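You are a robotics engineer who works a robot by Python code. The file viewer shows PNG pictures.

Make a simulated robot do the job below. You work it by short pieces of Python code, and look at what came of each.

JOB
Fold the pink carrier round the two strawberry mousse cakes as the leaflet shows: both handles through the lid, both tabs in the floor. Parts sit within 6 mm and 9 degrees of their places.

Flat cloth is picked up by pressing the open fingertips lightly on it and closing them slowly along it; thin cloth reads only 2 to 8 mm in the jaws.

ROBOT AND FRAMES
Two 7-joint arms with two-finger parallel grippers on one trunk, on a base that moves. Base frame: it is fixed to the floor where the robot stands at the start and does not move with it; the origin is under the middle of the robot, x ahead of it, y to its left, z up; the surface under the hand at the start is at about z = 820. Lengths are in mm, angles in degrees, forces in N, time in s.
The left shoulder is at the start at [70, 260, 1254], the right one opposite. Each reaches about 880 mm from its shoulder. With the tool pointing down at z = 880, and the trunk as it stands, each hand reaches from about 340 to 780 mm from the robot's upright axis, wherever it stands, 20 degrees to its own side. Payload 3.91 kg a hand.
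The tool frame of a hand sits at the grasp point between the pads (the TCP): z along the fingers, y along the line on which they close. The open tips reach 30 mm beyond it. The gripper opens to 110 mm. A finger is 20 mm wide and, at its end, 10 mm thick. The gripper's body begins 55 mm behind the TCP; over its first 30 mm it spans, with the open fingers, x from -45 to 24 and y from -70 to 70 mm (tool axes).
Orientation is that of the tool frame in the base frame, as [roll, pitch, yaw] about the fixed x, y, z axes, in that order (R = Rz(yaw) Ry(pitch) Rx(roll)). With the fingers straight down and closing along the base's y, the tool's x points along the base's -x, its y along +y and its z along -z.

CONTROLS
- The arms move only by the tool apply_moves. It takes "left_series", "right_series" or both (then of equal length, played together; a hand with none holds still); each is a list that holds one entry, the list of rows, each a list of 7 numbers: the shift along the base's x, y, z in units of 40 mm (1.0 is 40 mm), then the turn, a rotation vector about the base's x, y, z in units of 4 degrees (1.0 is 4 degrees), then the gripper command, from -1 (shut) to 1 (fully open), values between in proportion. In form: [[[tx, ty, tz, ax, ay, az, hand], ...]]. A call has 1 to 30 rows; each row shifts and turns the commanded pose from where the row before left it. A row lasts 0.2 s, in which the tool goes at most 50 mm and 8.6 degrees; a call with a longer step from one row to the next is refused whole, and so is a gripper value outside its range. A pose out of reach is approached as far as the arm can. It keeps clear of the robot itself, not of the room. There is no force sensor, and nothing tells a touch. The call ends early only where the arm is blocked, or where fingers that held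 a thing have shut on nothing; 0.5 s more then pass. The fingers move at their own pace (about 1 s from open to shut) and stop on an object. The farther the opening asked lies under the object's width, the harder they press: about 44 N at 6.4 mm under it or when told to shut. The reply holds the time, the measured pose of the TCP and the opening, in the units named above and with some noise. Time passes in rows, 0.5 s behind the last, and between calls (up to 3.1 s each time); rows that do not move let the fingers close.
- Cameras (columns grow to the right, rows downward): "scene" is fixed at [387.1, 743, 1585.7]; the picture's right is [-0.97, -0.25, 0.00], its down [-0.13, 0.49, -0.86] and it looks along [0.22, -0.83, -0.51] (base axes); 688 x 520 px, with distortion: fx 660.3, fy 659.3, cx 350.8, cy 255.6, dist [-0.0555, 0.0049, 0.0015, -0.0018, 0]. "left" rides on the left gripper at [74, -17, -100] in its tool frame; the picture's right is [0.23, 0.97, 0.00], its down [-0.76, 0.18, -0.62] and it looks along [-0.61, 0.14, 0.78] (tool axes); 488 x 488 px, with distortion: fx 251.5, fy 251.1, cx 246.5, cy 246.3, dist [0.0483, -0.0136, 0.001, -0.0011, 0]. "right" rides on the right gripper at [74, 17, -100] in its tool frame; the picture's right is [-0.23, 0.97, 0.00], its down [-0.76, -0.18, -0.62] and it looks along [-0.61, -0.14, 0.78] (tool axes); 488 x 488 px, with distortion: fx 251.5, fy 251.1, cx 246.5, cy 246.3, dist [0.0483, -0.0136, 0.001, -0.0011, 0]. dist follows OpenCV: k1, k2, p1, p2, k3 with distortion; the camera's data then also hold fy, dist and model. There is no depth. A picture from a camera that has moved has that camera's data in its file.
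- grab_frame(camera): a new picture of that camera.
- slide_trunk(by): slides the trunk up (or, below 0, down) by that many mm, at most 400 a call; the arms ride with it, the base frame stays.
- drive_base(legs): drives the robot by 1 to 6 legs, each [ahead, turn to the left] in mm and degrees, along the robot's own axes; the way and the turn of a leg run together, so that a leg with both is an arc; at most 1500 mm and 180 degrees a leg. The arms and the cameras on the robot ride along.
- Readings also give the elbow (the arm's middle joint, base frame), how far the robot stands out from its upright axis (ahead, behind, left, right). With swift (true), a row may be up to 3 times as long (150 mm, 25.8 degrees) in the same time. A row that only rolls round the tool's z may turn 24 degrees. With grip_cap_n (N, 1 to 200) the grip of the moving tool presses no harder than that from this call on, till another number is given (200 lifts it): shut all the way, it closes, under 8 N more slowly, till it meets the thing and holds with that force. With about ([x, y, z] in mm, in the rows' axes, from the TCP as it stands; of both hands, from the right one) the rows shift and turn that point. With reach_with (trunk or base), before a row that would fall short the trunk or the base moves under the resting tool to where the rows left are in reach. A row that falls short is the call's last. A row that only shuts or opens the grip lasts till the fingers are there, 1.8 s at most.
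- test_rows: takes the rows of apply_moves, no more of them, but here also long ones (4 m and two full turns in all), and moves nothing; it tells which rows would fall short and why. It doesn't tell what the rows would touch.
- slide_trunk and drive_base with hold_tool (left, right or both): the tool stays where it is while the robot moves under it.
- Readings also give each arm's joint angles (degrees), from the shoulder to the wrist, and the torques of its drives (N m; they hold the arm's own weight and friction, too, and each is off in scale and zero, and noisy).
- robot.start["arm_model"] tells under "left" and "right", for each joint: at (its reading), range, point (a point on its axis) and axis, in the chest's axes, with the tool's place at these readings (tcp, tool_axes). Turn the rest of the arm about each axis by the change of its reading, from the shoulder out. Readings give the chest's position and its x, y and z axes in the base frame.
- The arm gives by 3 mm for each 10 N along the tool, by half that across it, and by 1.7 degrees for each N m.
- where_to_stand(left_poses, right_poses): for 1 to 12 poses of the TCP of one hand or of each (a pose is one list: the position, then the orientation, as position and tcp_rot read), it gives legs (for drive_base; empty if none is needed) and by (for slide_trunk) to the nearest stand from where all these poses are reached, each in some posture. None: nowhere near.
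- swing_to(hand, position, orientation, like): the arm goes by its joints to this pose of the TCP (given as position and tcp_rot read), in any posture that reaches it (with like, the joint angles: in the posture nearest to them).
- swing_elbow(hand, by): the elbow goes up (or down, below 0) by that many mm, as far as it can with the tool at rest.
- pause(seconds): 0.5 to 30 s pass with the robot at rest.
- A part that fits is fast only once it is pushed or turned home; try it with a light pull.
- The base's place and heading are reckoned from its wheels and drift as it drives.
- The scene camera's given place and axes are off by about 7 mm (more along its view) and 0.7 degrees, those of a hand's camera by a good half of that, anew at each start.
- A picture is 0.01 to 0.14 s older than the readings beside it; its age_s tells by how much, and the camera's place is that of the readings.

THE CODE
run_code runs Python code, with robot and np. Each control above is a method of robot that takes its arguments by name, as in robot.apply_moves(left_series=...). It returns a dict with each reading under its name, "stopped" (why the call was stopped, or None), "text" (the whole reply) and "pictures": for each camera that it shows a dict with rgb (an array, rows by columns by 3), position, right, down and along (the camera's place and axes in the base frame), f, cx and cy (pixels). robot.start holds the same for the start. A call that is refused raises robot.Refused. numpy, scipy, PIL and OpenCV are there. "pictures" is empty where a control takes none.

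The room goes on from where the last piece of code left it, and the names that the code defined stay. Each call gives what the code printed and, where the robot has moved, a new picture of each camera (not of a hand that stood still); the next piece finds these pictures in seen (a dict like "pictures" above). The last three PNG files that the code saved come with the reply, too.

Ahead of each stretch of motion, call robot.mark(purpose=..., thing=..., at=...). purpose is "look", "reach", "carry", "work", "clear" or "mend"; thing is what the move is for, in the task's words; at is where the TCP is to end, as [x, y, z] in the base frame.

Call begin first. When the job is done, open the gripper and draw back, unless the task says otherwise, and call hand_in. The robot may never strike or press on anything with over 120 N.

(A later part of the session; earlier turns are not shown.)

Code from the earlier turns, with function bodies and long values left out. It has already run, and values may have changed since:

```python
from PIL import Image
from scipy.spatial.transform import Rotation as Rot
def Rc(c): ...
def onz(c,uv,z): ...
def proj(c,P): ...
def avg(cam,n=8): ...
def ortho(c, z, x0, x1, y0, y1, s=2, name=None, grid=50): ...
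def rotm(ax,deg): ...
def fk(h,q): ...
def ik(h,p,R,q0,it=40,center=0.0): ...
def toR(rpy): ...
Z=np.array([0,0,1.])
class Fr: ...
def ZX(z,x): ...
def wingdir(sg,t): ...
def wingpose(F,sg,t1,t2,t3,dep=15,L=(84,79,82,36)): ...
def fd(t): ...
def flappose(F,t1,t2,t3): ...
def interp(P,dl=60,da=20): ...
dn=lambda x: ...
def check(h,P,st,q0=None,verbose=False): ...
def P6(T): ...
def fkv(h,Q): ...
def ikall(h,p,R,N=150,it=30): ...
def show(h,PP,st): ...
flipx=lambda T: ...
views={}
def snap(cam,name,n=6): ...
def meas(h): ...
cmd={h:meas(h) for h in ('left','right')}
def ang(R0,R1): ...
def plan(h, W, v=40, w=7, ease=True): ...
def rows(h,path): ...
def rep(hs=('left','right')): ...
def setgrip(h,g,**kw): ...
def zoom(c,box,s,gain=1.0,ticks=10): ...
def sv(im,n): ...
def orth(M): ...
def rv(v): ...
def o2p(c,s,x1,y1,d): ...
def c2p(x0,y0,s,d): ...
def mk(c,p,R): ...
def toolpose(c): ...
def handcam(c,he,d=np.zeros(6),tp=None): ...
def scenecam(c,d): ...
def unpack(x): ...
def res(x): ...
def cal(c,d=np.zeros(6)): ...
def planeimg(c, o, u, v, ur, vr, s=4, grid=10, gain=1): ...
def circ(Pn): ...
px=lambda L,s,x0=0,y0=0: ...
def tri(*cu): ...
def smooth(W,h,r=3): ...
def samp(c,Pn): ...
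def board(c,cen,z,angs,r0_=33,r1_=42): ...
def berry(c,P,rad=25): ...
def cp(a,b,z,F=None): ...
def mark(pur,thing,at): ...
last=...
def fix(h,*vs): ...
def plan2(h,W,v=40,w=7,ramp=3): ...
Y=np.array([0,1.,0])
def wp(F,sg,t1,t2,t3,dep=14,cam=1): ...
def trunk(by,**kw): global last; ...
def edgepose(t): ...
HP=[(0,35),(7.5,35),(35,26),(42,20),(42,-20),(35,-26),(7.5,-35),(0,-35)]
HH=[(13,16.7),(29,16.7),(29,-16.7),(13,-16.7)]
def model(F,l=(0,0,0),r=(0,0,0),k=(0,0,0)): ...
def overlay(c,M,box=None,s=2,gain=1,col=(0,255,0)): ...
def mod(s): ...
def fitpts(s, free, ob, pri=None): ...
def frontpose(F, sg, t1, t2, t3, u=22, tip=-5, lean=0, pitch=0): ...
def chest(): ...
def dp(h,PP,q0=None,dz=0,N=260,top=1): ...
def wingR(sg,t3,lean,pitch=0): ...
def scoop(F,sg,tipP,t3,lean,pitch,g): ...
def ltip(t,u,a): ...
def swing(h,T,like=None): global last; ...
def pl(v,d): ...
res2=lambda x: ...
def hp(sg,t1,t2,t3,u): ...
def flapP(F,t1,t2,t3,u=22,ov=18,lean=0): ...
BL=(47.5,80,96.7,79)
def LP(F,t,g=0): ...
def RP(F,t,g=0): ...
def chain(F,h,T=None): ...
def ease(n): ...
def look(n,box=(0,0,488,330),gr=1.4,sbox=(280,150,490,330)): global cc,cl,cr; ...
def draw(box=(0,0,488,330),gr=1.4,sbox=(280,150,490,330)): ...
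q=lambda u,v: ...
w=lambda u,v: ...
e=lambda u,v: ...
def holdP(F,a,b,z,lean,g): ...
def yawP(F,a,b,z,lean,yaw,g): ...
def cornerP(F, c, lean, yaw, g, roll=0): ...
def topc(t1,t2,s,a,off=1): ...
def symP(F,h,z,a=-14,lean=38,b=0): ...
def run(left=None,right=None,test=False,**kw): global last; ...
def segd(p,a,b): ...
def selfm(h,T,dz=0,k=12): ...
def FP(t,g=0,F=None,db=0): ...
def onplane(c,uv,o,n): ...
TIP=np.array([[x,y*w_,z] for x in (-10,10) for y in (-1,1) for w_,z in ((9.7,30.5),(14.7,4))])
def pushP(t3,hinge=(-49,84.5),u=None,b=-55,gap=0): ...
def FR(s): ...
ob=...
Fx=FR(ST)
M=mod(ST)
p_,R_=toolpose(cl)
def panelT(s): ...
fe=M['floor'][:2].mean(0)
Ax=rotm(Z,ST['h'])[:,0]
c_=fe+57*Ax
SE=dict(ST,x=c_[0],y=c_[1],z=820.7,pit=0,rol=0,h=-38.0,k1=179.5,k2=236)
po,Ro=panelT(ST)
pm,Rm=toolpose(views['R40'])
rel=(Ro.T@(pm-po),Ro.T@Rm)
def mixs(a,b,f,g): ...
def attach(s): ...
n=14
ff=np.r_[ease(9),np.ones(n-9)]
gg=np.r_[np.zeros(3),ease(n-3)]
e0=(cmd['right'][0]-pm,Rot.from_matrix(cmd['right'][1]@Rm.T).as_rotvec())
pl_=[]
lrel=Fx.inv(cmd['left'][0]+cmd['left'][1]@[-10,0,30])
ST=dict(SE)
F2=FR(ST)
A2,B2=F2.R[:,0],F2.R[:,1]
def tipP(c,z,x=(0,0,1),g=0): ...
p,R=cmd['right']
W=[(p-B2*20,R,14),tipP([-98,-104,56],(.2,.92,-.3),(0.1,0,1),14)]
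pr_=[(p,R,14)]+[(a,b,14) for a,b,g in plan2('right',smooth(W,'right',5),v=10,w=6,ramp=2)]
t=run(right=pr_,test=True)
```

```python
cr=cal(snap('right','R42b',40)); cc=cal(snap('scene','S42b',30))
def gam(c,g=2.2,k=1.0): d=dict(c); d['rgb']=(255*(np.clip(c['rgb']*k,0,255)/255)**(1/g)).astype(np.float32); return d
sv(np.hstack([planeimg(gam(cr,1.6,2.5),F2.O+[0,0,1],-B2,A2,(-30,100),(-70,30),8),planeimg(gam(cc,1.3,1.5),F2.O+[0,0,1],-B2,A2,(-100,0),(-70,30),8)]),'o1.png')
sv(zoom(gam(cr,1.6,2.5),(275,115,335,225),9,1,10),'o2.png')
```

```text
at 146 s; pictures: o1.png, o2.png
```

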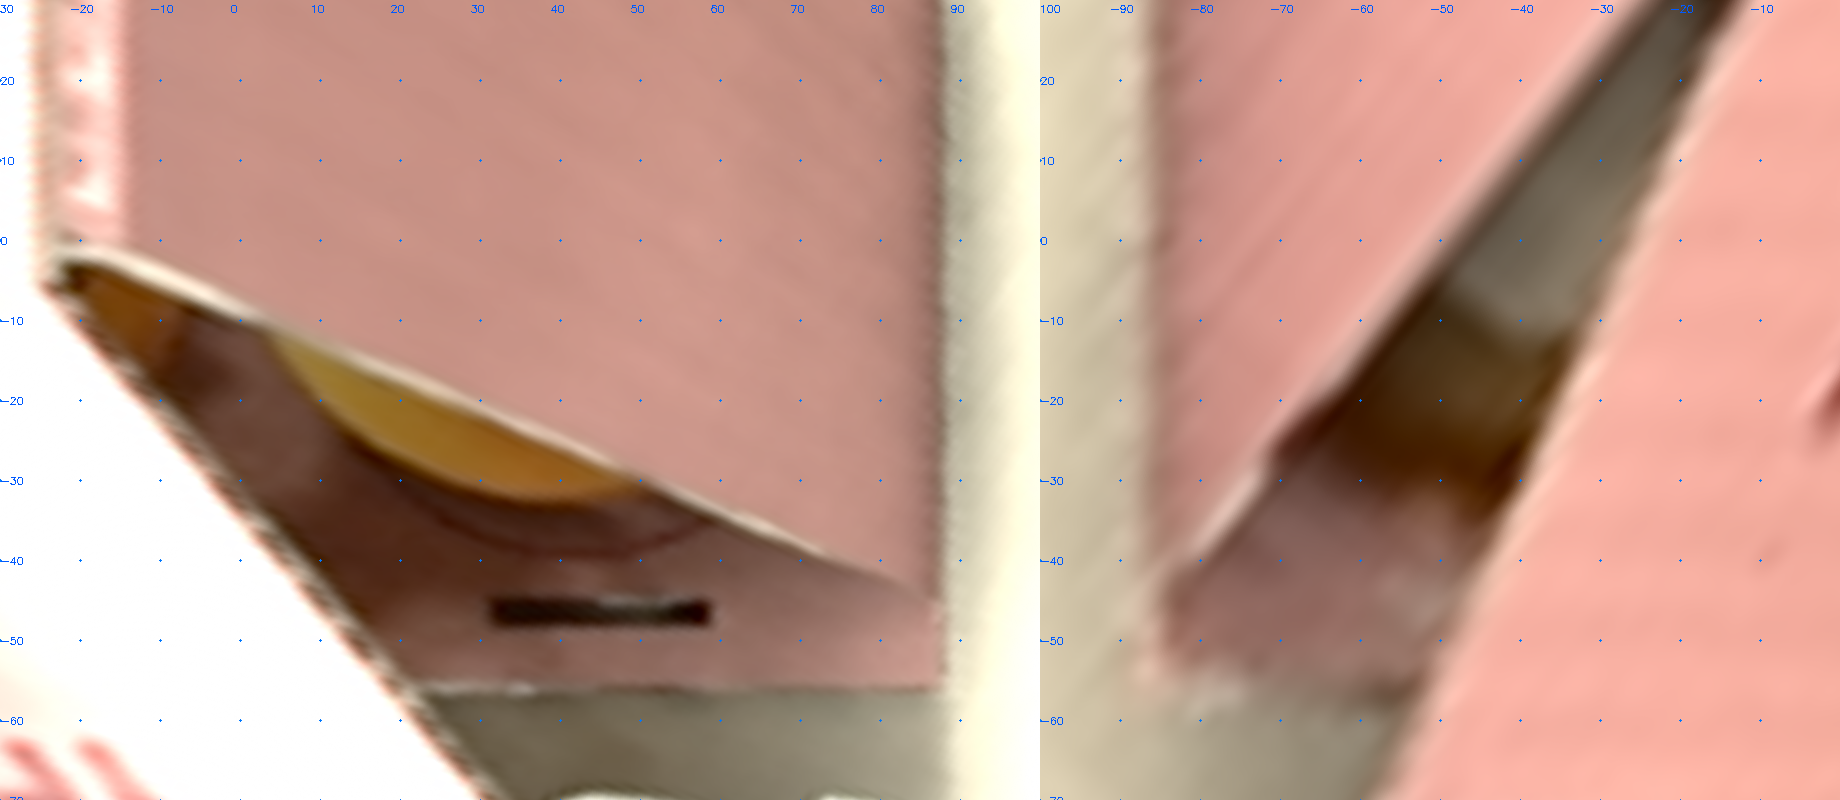

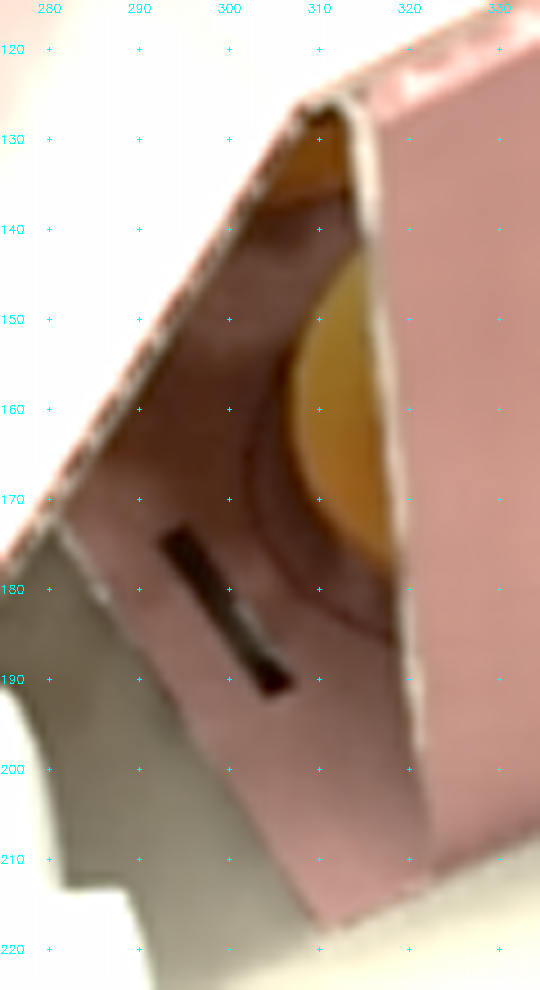

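```python
ST.update(x=(F2.O+A2*1.2-B2*0.3)[0],y=(F2.O+A2*1.2-B2*0.3)[1],k0=90.2,k1=180); F2=FR(ST)
def pushP(t3,hinge=(-48.5,80),u=50,b=-50,gap=0):
    R=ZX((.25,.9,-.36),(0,0,1)); n=fd(t3-90); rel=(TIP-[0,0,28])@R.T
    c=np.array([hinge[0],b,hinge[1]])+u*fd(t3)+n*(1+gap-(rel@n).min())
    return (*F2.T(c-28*R[:,2],R),0)
print(F2.inv(pushP(220,u=44,b=-99,gap=5)[0]+28*pushP(220)[1][:,2]), F2.inv(cmd['left'][0]+cmd['left'][1]@[-10,0,30]))
W=[pushP(220,u=44,b=-98,gap=5),pushP(220,u=46,gap=5)]+[pushP(t) for t in (230,240,248,255,261)]
pr_=[(a,b,0) for a,b,g in plan2('right',smooth(W[:3],'right',5)+W[3:],v=10,w=6,ramp=2)]
pl_=[(*cmd['left'],0)]
t=run(left=pl_,right=pr_,test=True)
for a,b,g in pr_[:7]:
    T_=F2.inv(a+TIP@b.T); print(T_[:,1].max().round(1),((T_-[-48.5,0,80])@fd(131)).min().round(1))
```

```text
[-94.82186239 -99.          66.75239753] [-29.2   0.3  85. ]
13 rows: every row is in reach
-94.8 2.5
-91.8 4.9
-83.8 6.8
-74.2 6.8
-64.6 6.8
-55.1 6.8
-45.5 6.6
at 146 s; pictures: scene
```

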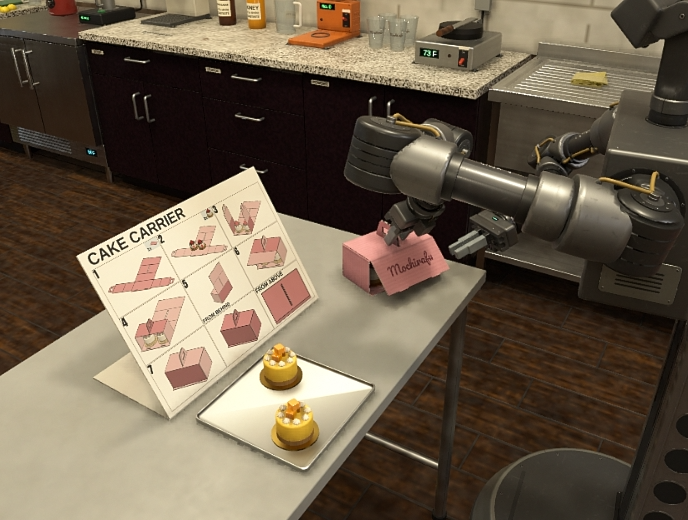

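```python
mark('work','front of the pink carrier',pr_[-1][0])
run(left=pl_,right=[(*cmd['right'],0)]+pr_); ST.update(k2=261); look(43); print(last['left_joint torques'],last['right_joint torques'])
sv(np.hstack([zoom(gam(cr,1.3,1.4),(170,30,370,260),4.26,1,0),zoom(cc,(335,210,455,308),10,1,0)]),'o3.png')
```

```text
left t 150.0 p [ 602.5 -456.   936.5] err [-0.2 -0.5  0.5] [-0.2  0.2 -0.1] gap 3.2 q [ 102.   11. -103.  118.  -67.  -29.  -14.] elb [ 582. -157. 1227.] chest 1152.2
right t 150.0 p [ 527.3 -493.5  864.4] err [-0.2 -0.9  1.2] [ 0.2  0.  -0. ] gap 0.1 q [  54.   37. -106.  132.   32.  -48. -136.] elb [ 348. -900.  961.] chest 1152.2
[22.36, 1.06, 6.99, -1.19, 0.5, -0.62, -0.26] [13.03, 5.18, 5.19, 5.22, 0.94, 0.64, 0.17]
at 150 s; pictures: scene, right, left, o1.png, o2.png
```

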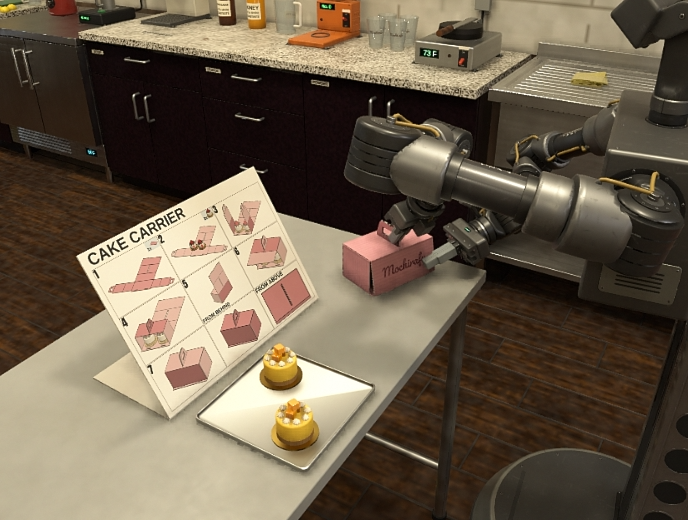

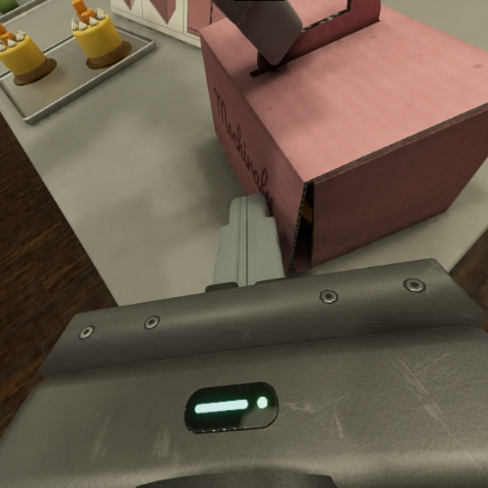

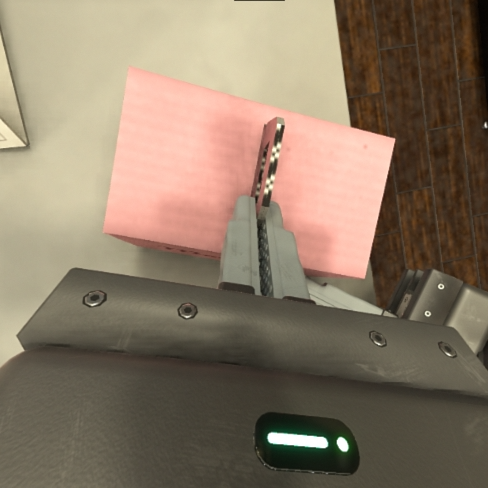

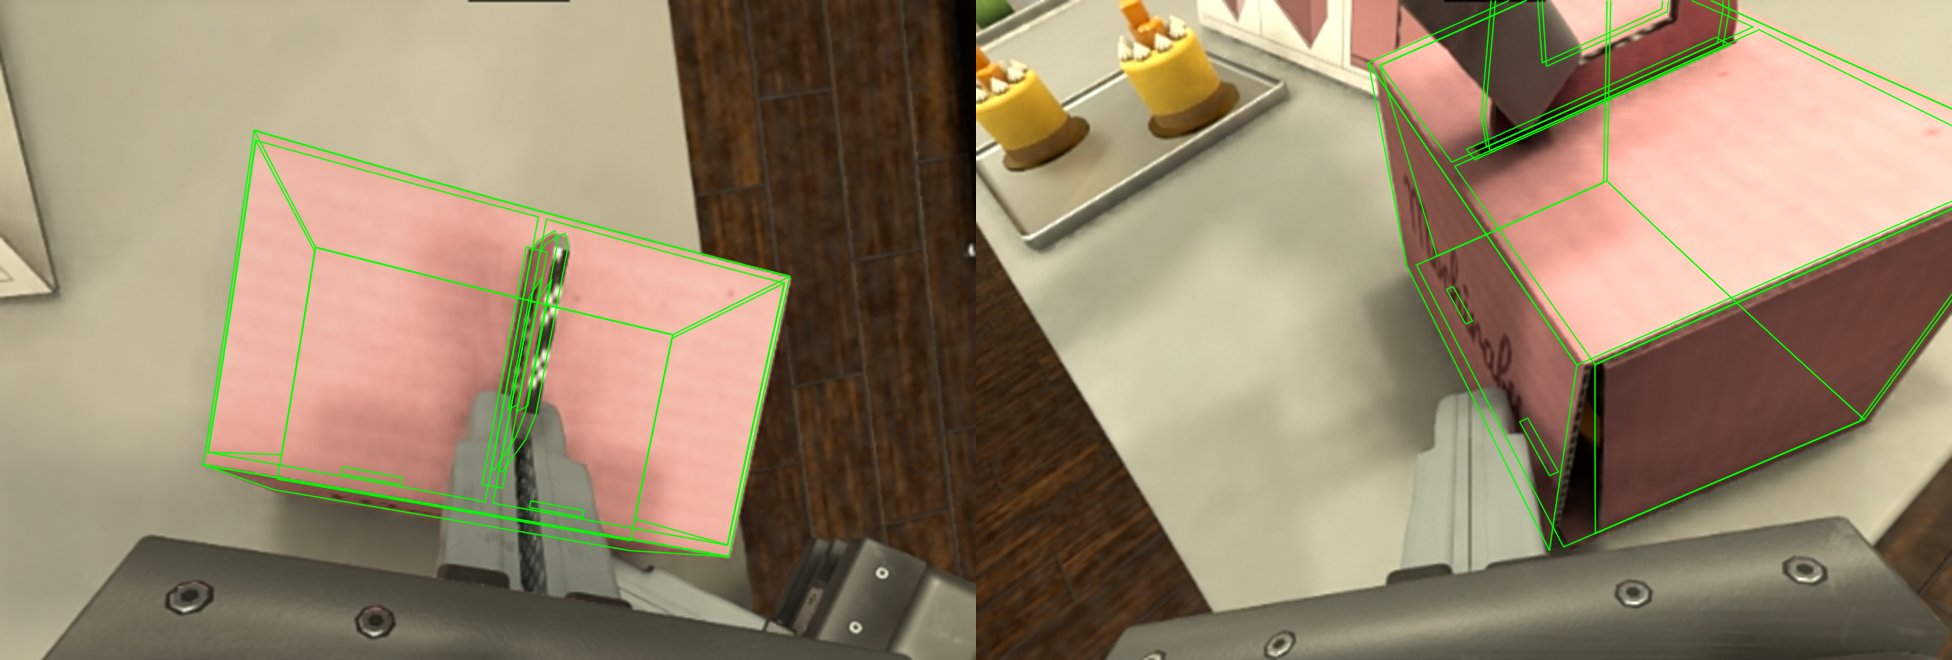

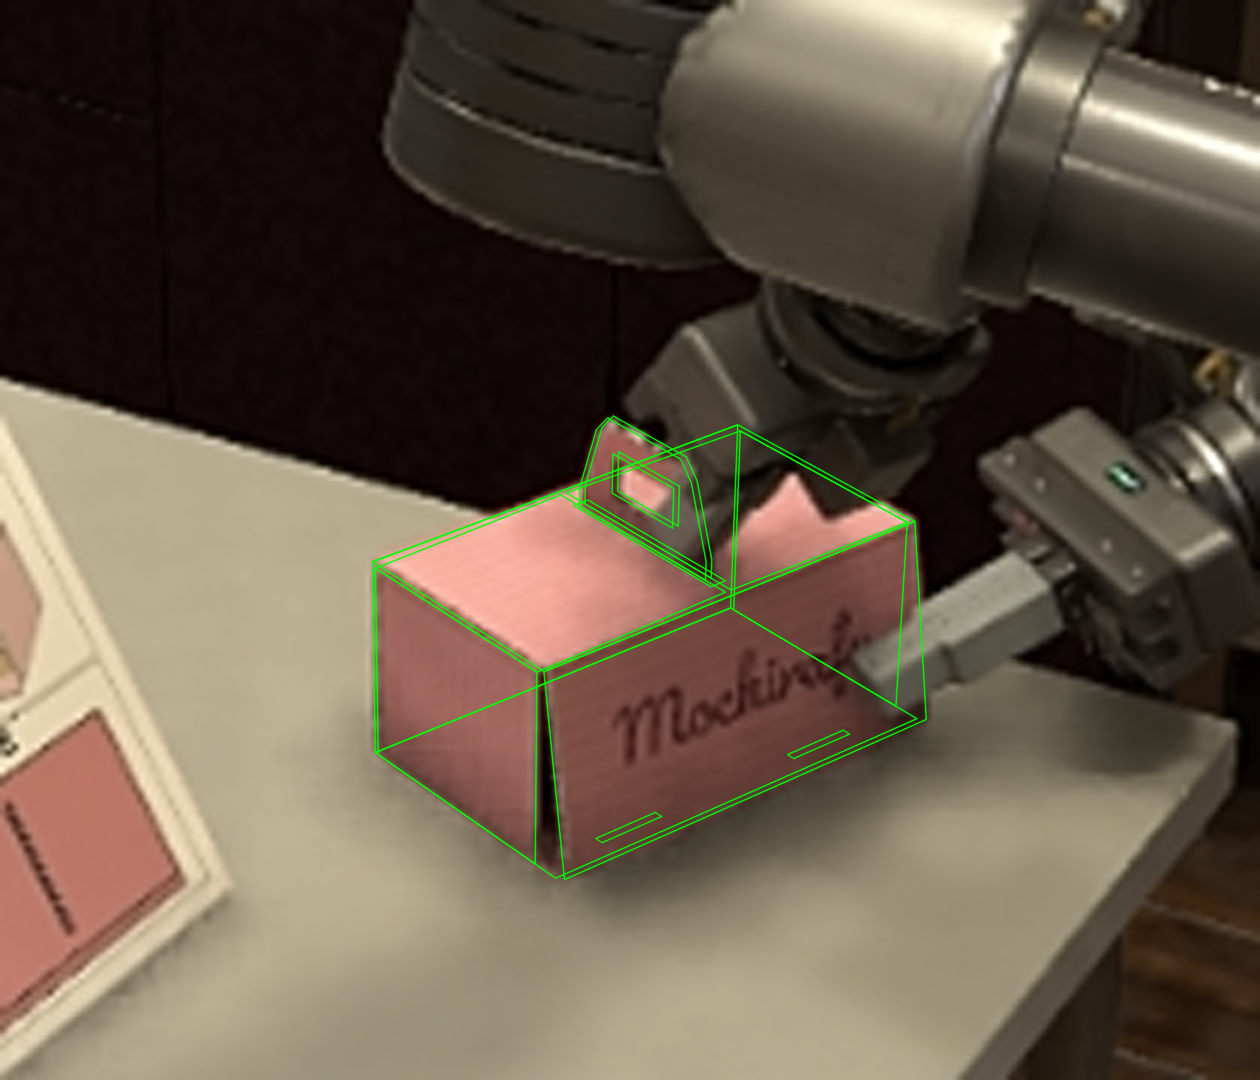

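```python
run(right=[pushP(t) for t in (263,265,267)]); ST.update(k2=267); cr43=cr; cc43=cc; look(44); print(last['left_joint torques'],last['right_joint torques'])
sv(np.hstack([zoom(gam(c,1.3,1.6),(190,110,340,290),5,1,0) for c in (cr43,cr)]),'o1.png'); sv(np.hstack([zoom(c,(335,210,455,308),7,1.2,0) for c in (cc43,cc)]),'o2.png')
```

```text
right t 150.8 p [ 529.5 -494.   864.4] err [-2.   1.7  3. ] [0.2 0.  0.1] gap 0.1 q [  55.   38. -106.  131.   30.  -48. -135.] elb [ 345. -901.  964.] chest 1152.2
[21.71, 1.09, 6.88, -1.04, 0.51, -0.43, -0.25] [13.91, 5.88, 5.4, 3.99, 1.24, 0.34, 0.12]
at 151 s; pictures: scene, o1.png, o2.png
```

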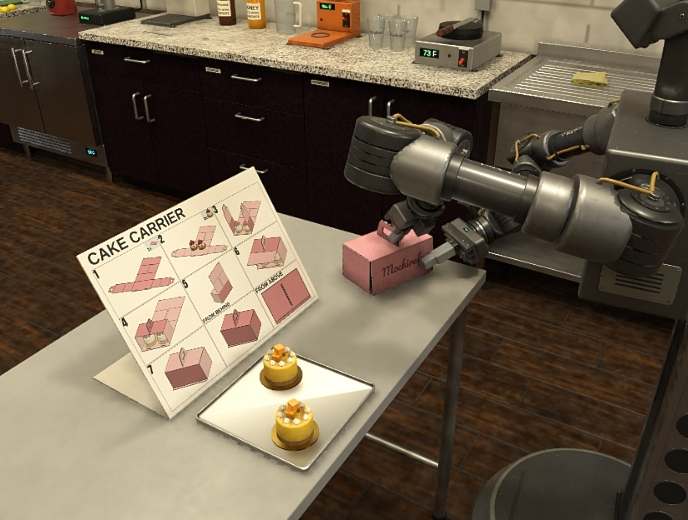

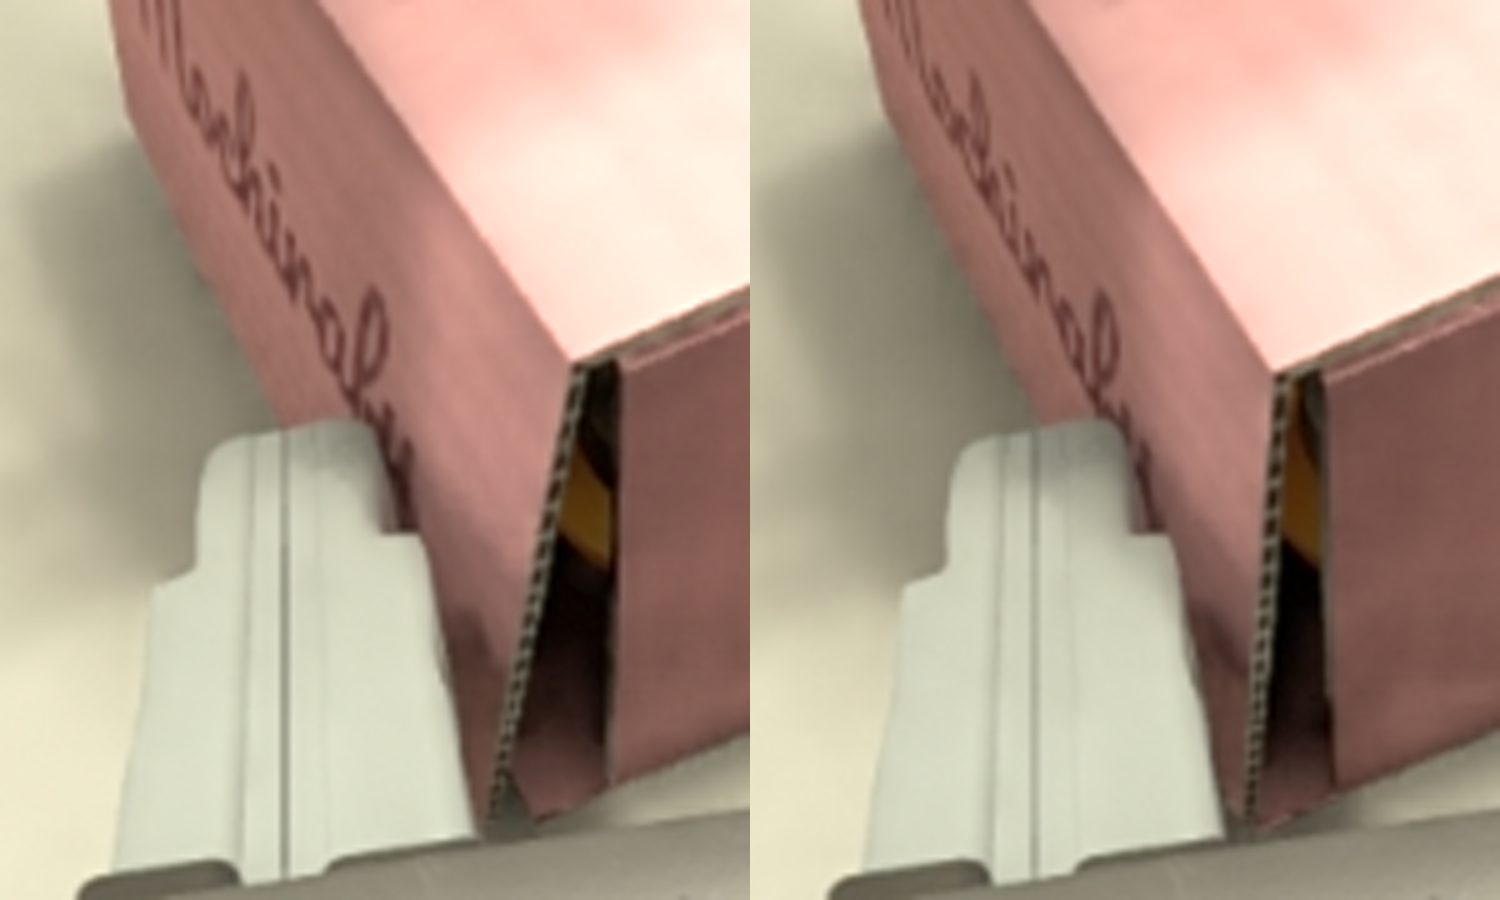

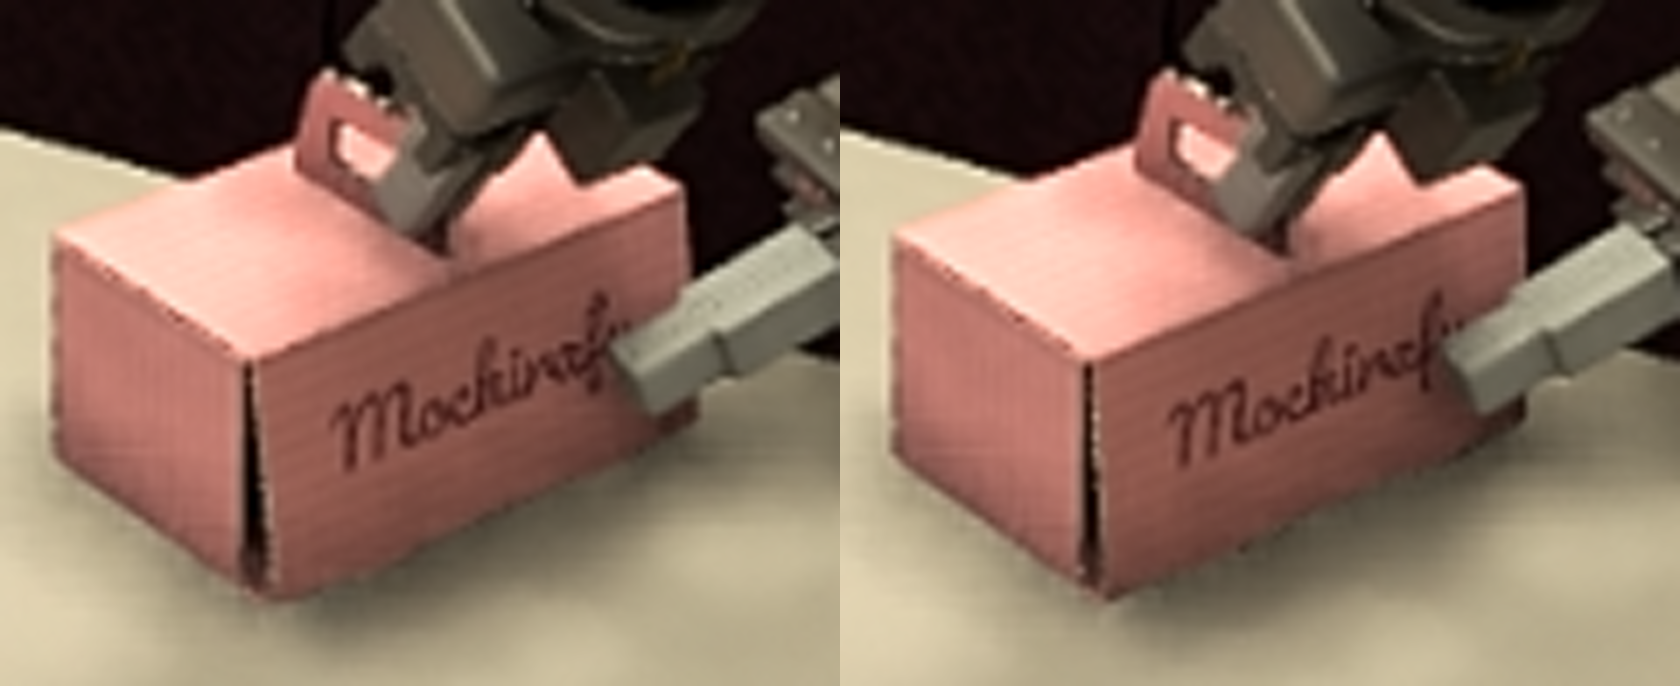

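```python
p,R=cmd['right']
run(right=[(p+A2*1.5+Z*1,R,0),(p+A2*3+Z*1.5,R,0)]); ST.update(k2=269); cr43=cr; cc43=cc; look(45); print(last['left_joint torques'],last['right_joint torques'])
print(F2.inv(toolpose(views['R43'])[0]),F2.inv(toolpose(views['R44'])[0]),F2.inv(toolpose(views['R45'])[0]),F2.inv(cmd['right'][0]))
sv(np.hstack([zoom(gam(c,1.3,1.6),(190,110,340,290),5,1,0) for c in (cr43,cr)]),'o1.png'); sv(np.hstack([zoom(c,(335,210,455,308),7,1.2,0) for c in (cc43,cc)]),'o2.png')
```

```text
right t 151.4 p [ 531.2 -495.1  862.7] err [-2.7  2.4 -0.2] [0.2 0.1 0.4] gap 0.1 q [  56.   38. -106.  131.   29.  -47. -133.] elb [ 343. -902.  964.] chest 1152.2
[20.94, 0.84, 6.72, 0.43, 0.53, 0.14, -0.36] [15.32, 6.49, 6.48, 3.51, 1.9, 0.15, 0.16]
[-74.40565415 -76.39339513  43.616783  ] [-71.84209009 -75.52554262  43.92147539] [-69.24609531 -75.76588731  42.32544913] [-66.5704313  -75.1735816   42.23859999]
at 151 s; pictures: scene, o1.png, o2.png
```

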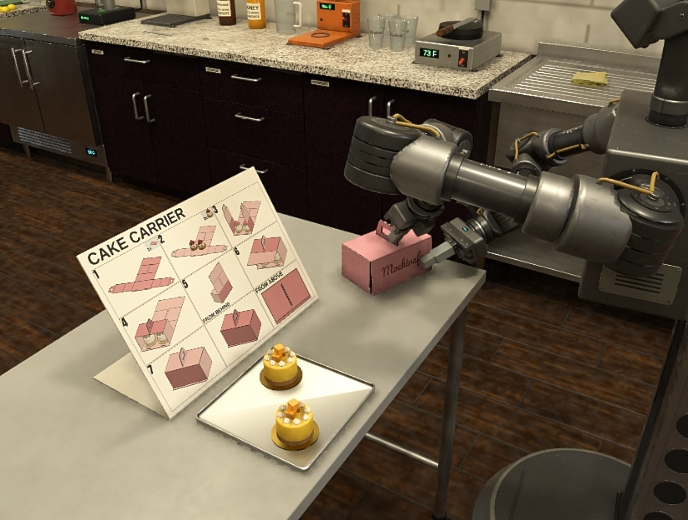

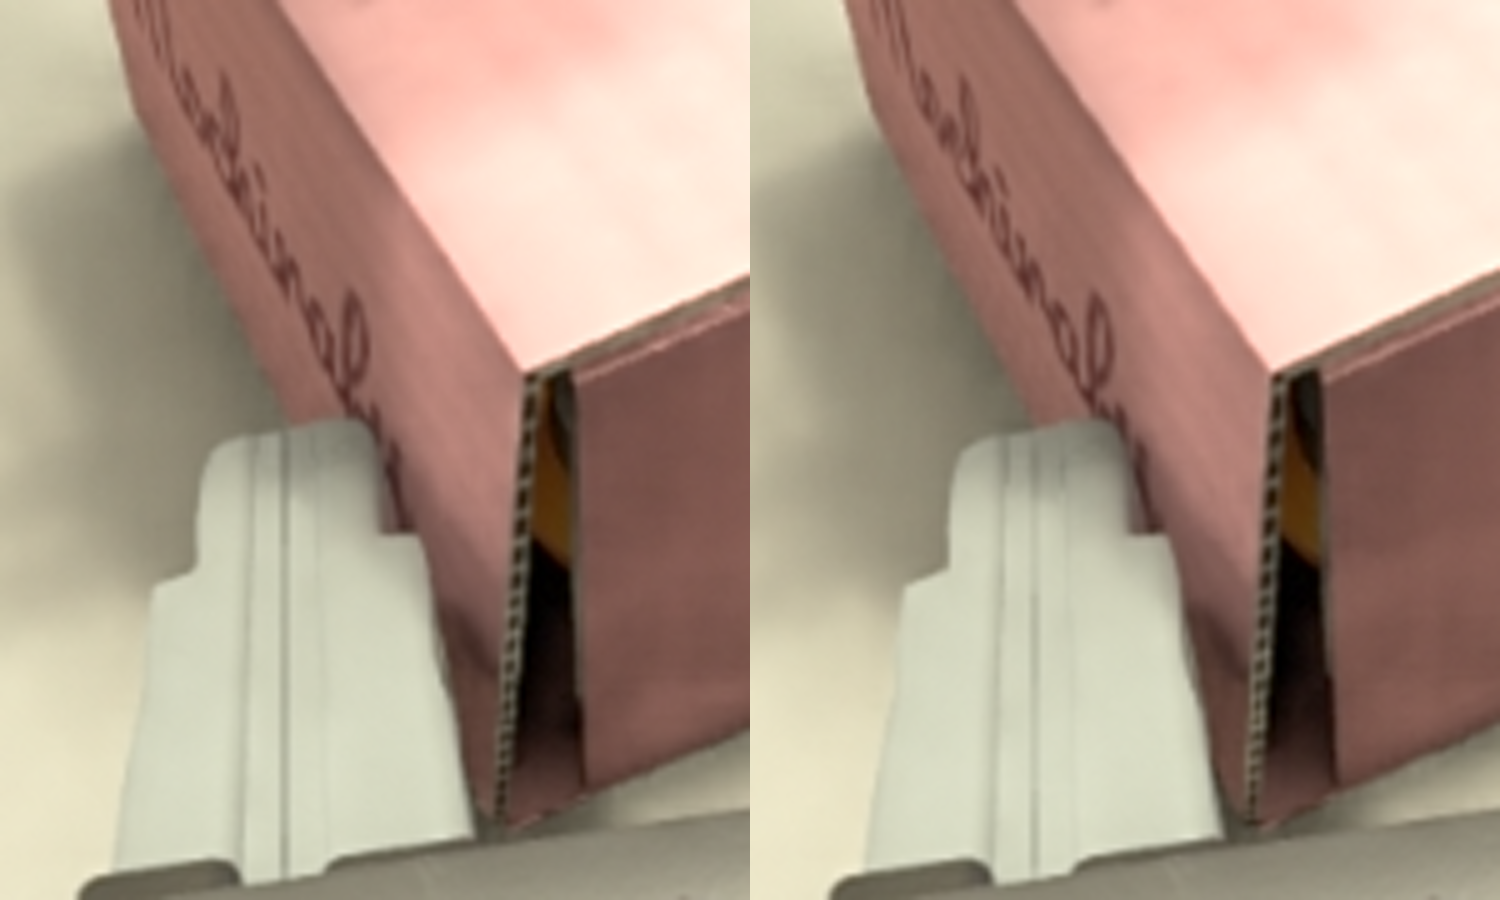

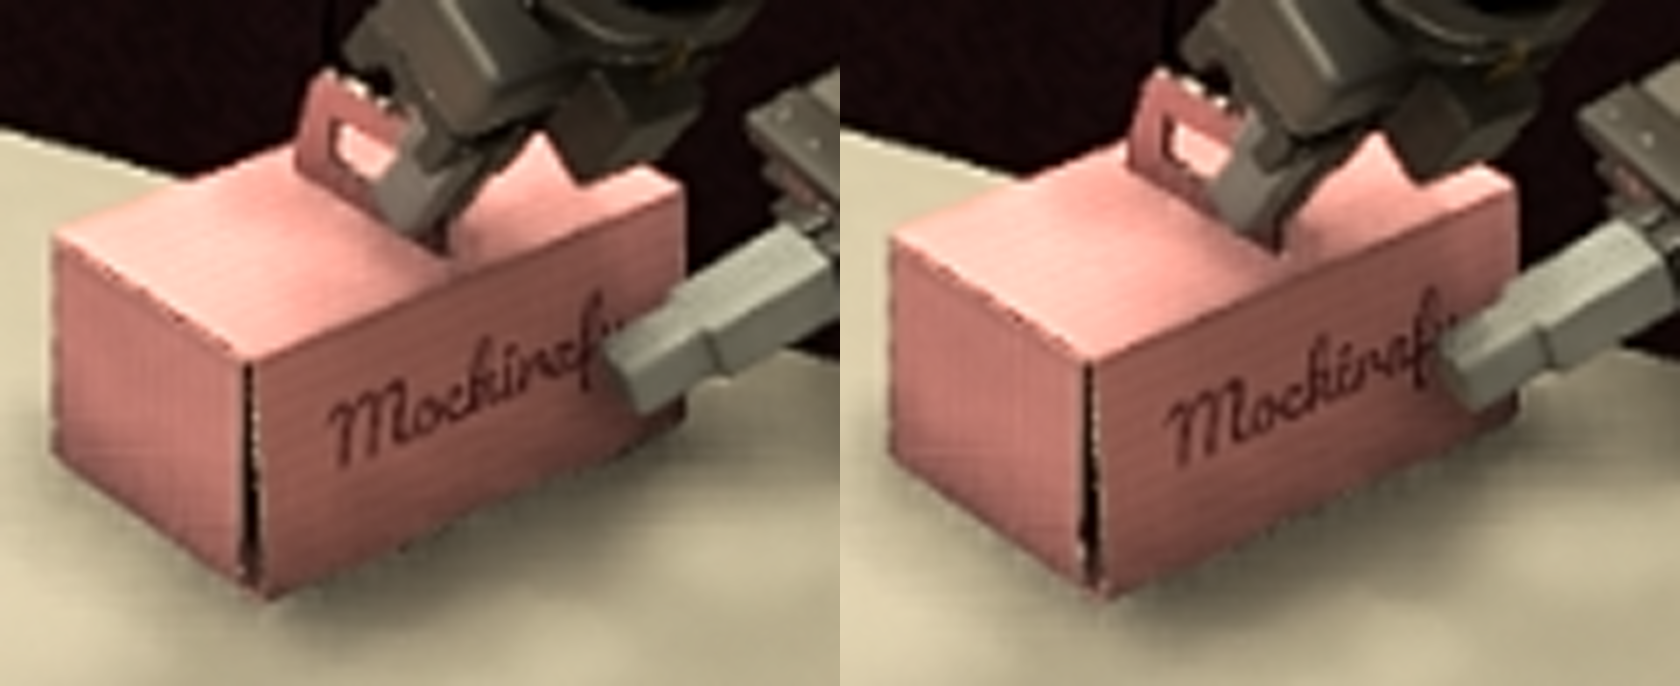

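```python
look(46)
print(ST)
print(rep())
sv(zoom(gam(cr,1.3,1.6),(150,60,400,330),4,1,0),'a.png')
sv(zoom(cc,(335,210,455,308),7,1.2,0),'b.png')
sv(zoom(gam(cl,1.0,1.0),(0,0,488,488),2,1,0),'c.png')
import inspect
```

```text
{'x': np.float64(632.647326917509), 'y': np.float64(-479.29203017637127), 'z': 820.7, 'h': -38.0, 'l0': 90, 'l1': 179, 'l2': 90, 'r0': 90, 'r1': 179, 'r2': 90, 'k0': 90.2, 'k1': 180, 'k2': 269, 'pit': 0, 'rol': 0}
left t 151.4 p [ 602.5 -456.9  936.6] err [-0.2 -1.4  0.6] [-0.4 -0.2  0.2] gap 3.2 q [ 102.   11. -103.  118.  -67.  -29.  -13.] elb [ 580. -159. 1224.] chest 1152.2
right t 151.4 p [ 531.2 -495.1  862.7] err [-2.7  2.4 -0.2] [0.2 0.1 0.4] gap 0.1 q [  56.   38. -106.  131.   29.  -47. -133.] elb [ 343. -902.  964.] chest 1152.2
None
at 151 s; pictures: a.png, b.png, c.png
```

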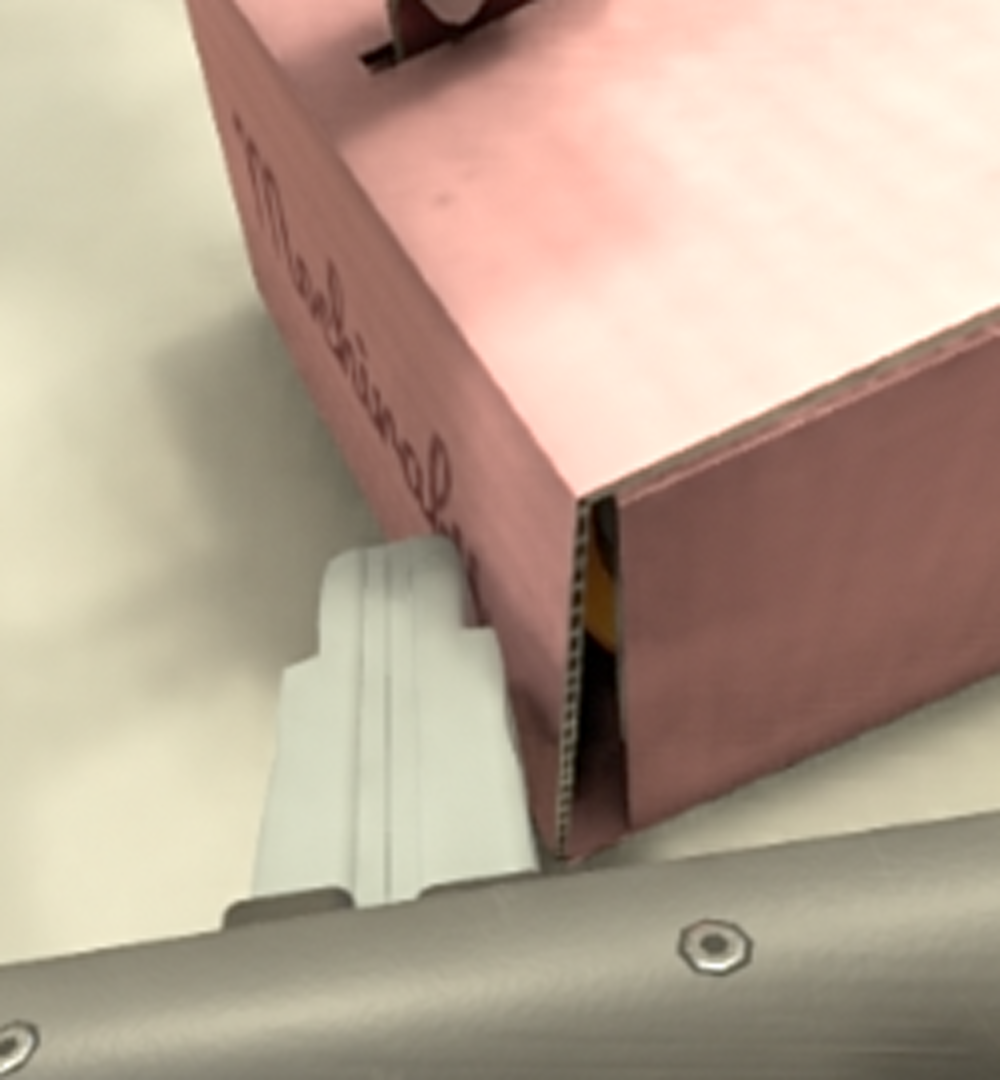

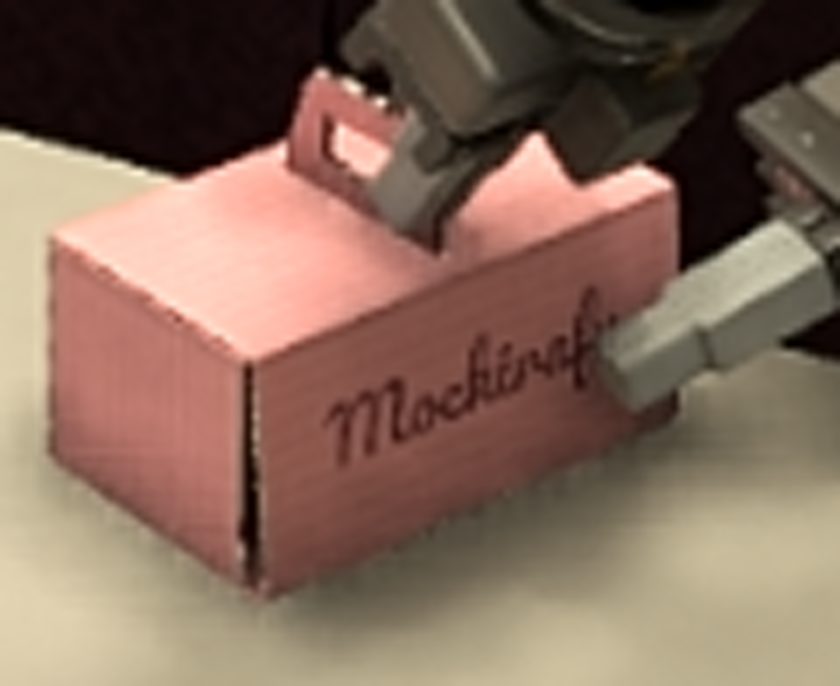

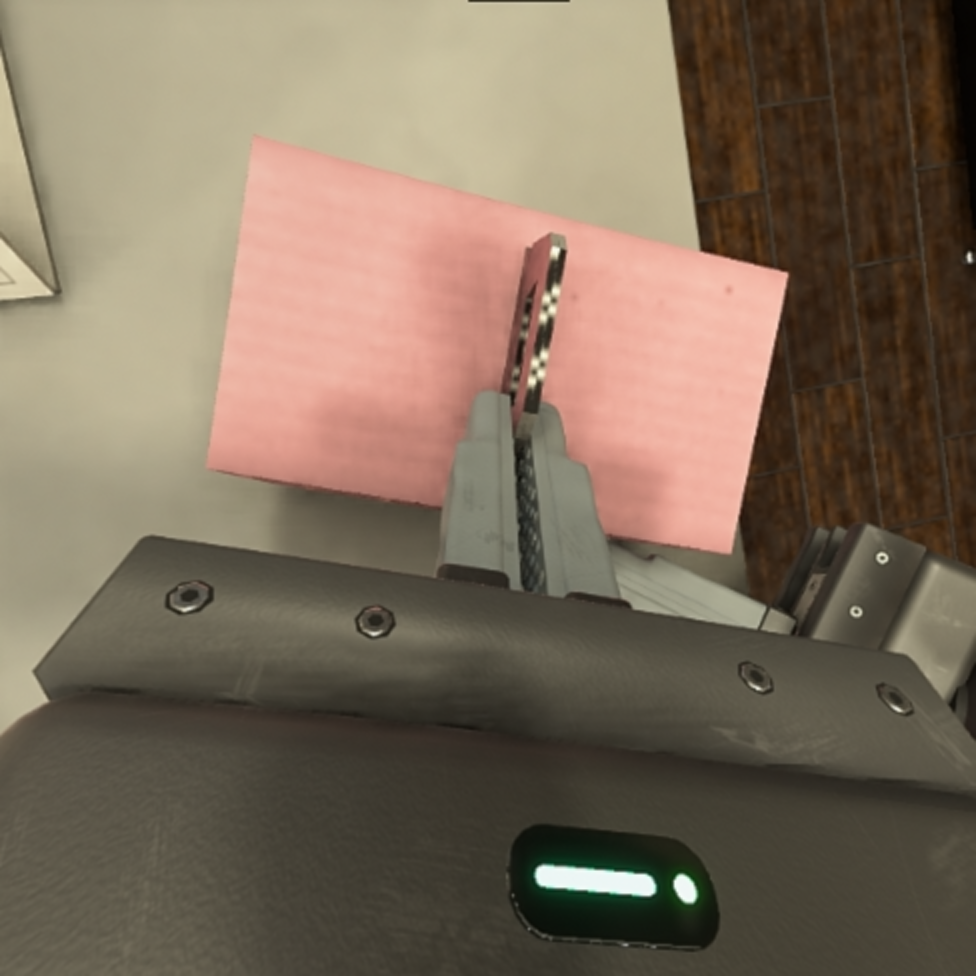

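```python
for n_,m_ in (('leaf.png','a.png'),('floor.png','b.png'),('car.png','c.png')):
    Image.open(n_).save(m_)
print(HP,HH,BL)
```

```text
[(0, 35), (7.5, 35), (35, 26), (42, 20), (42, -20), (35, -26), (7.5, -35), (0, -35)] [(13, 16.7), (29, 16.7), (29, -16.7), (13, -16.7)] (47.5, 80, 96.7, 79)
at 151 s; pictures: a.png, b.png, c.png
```

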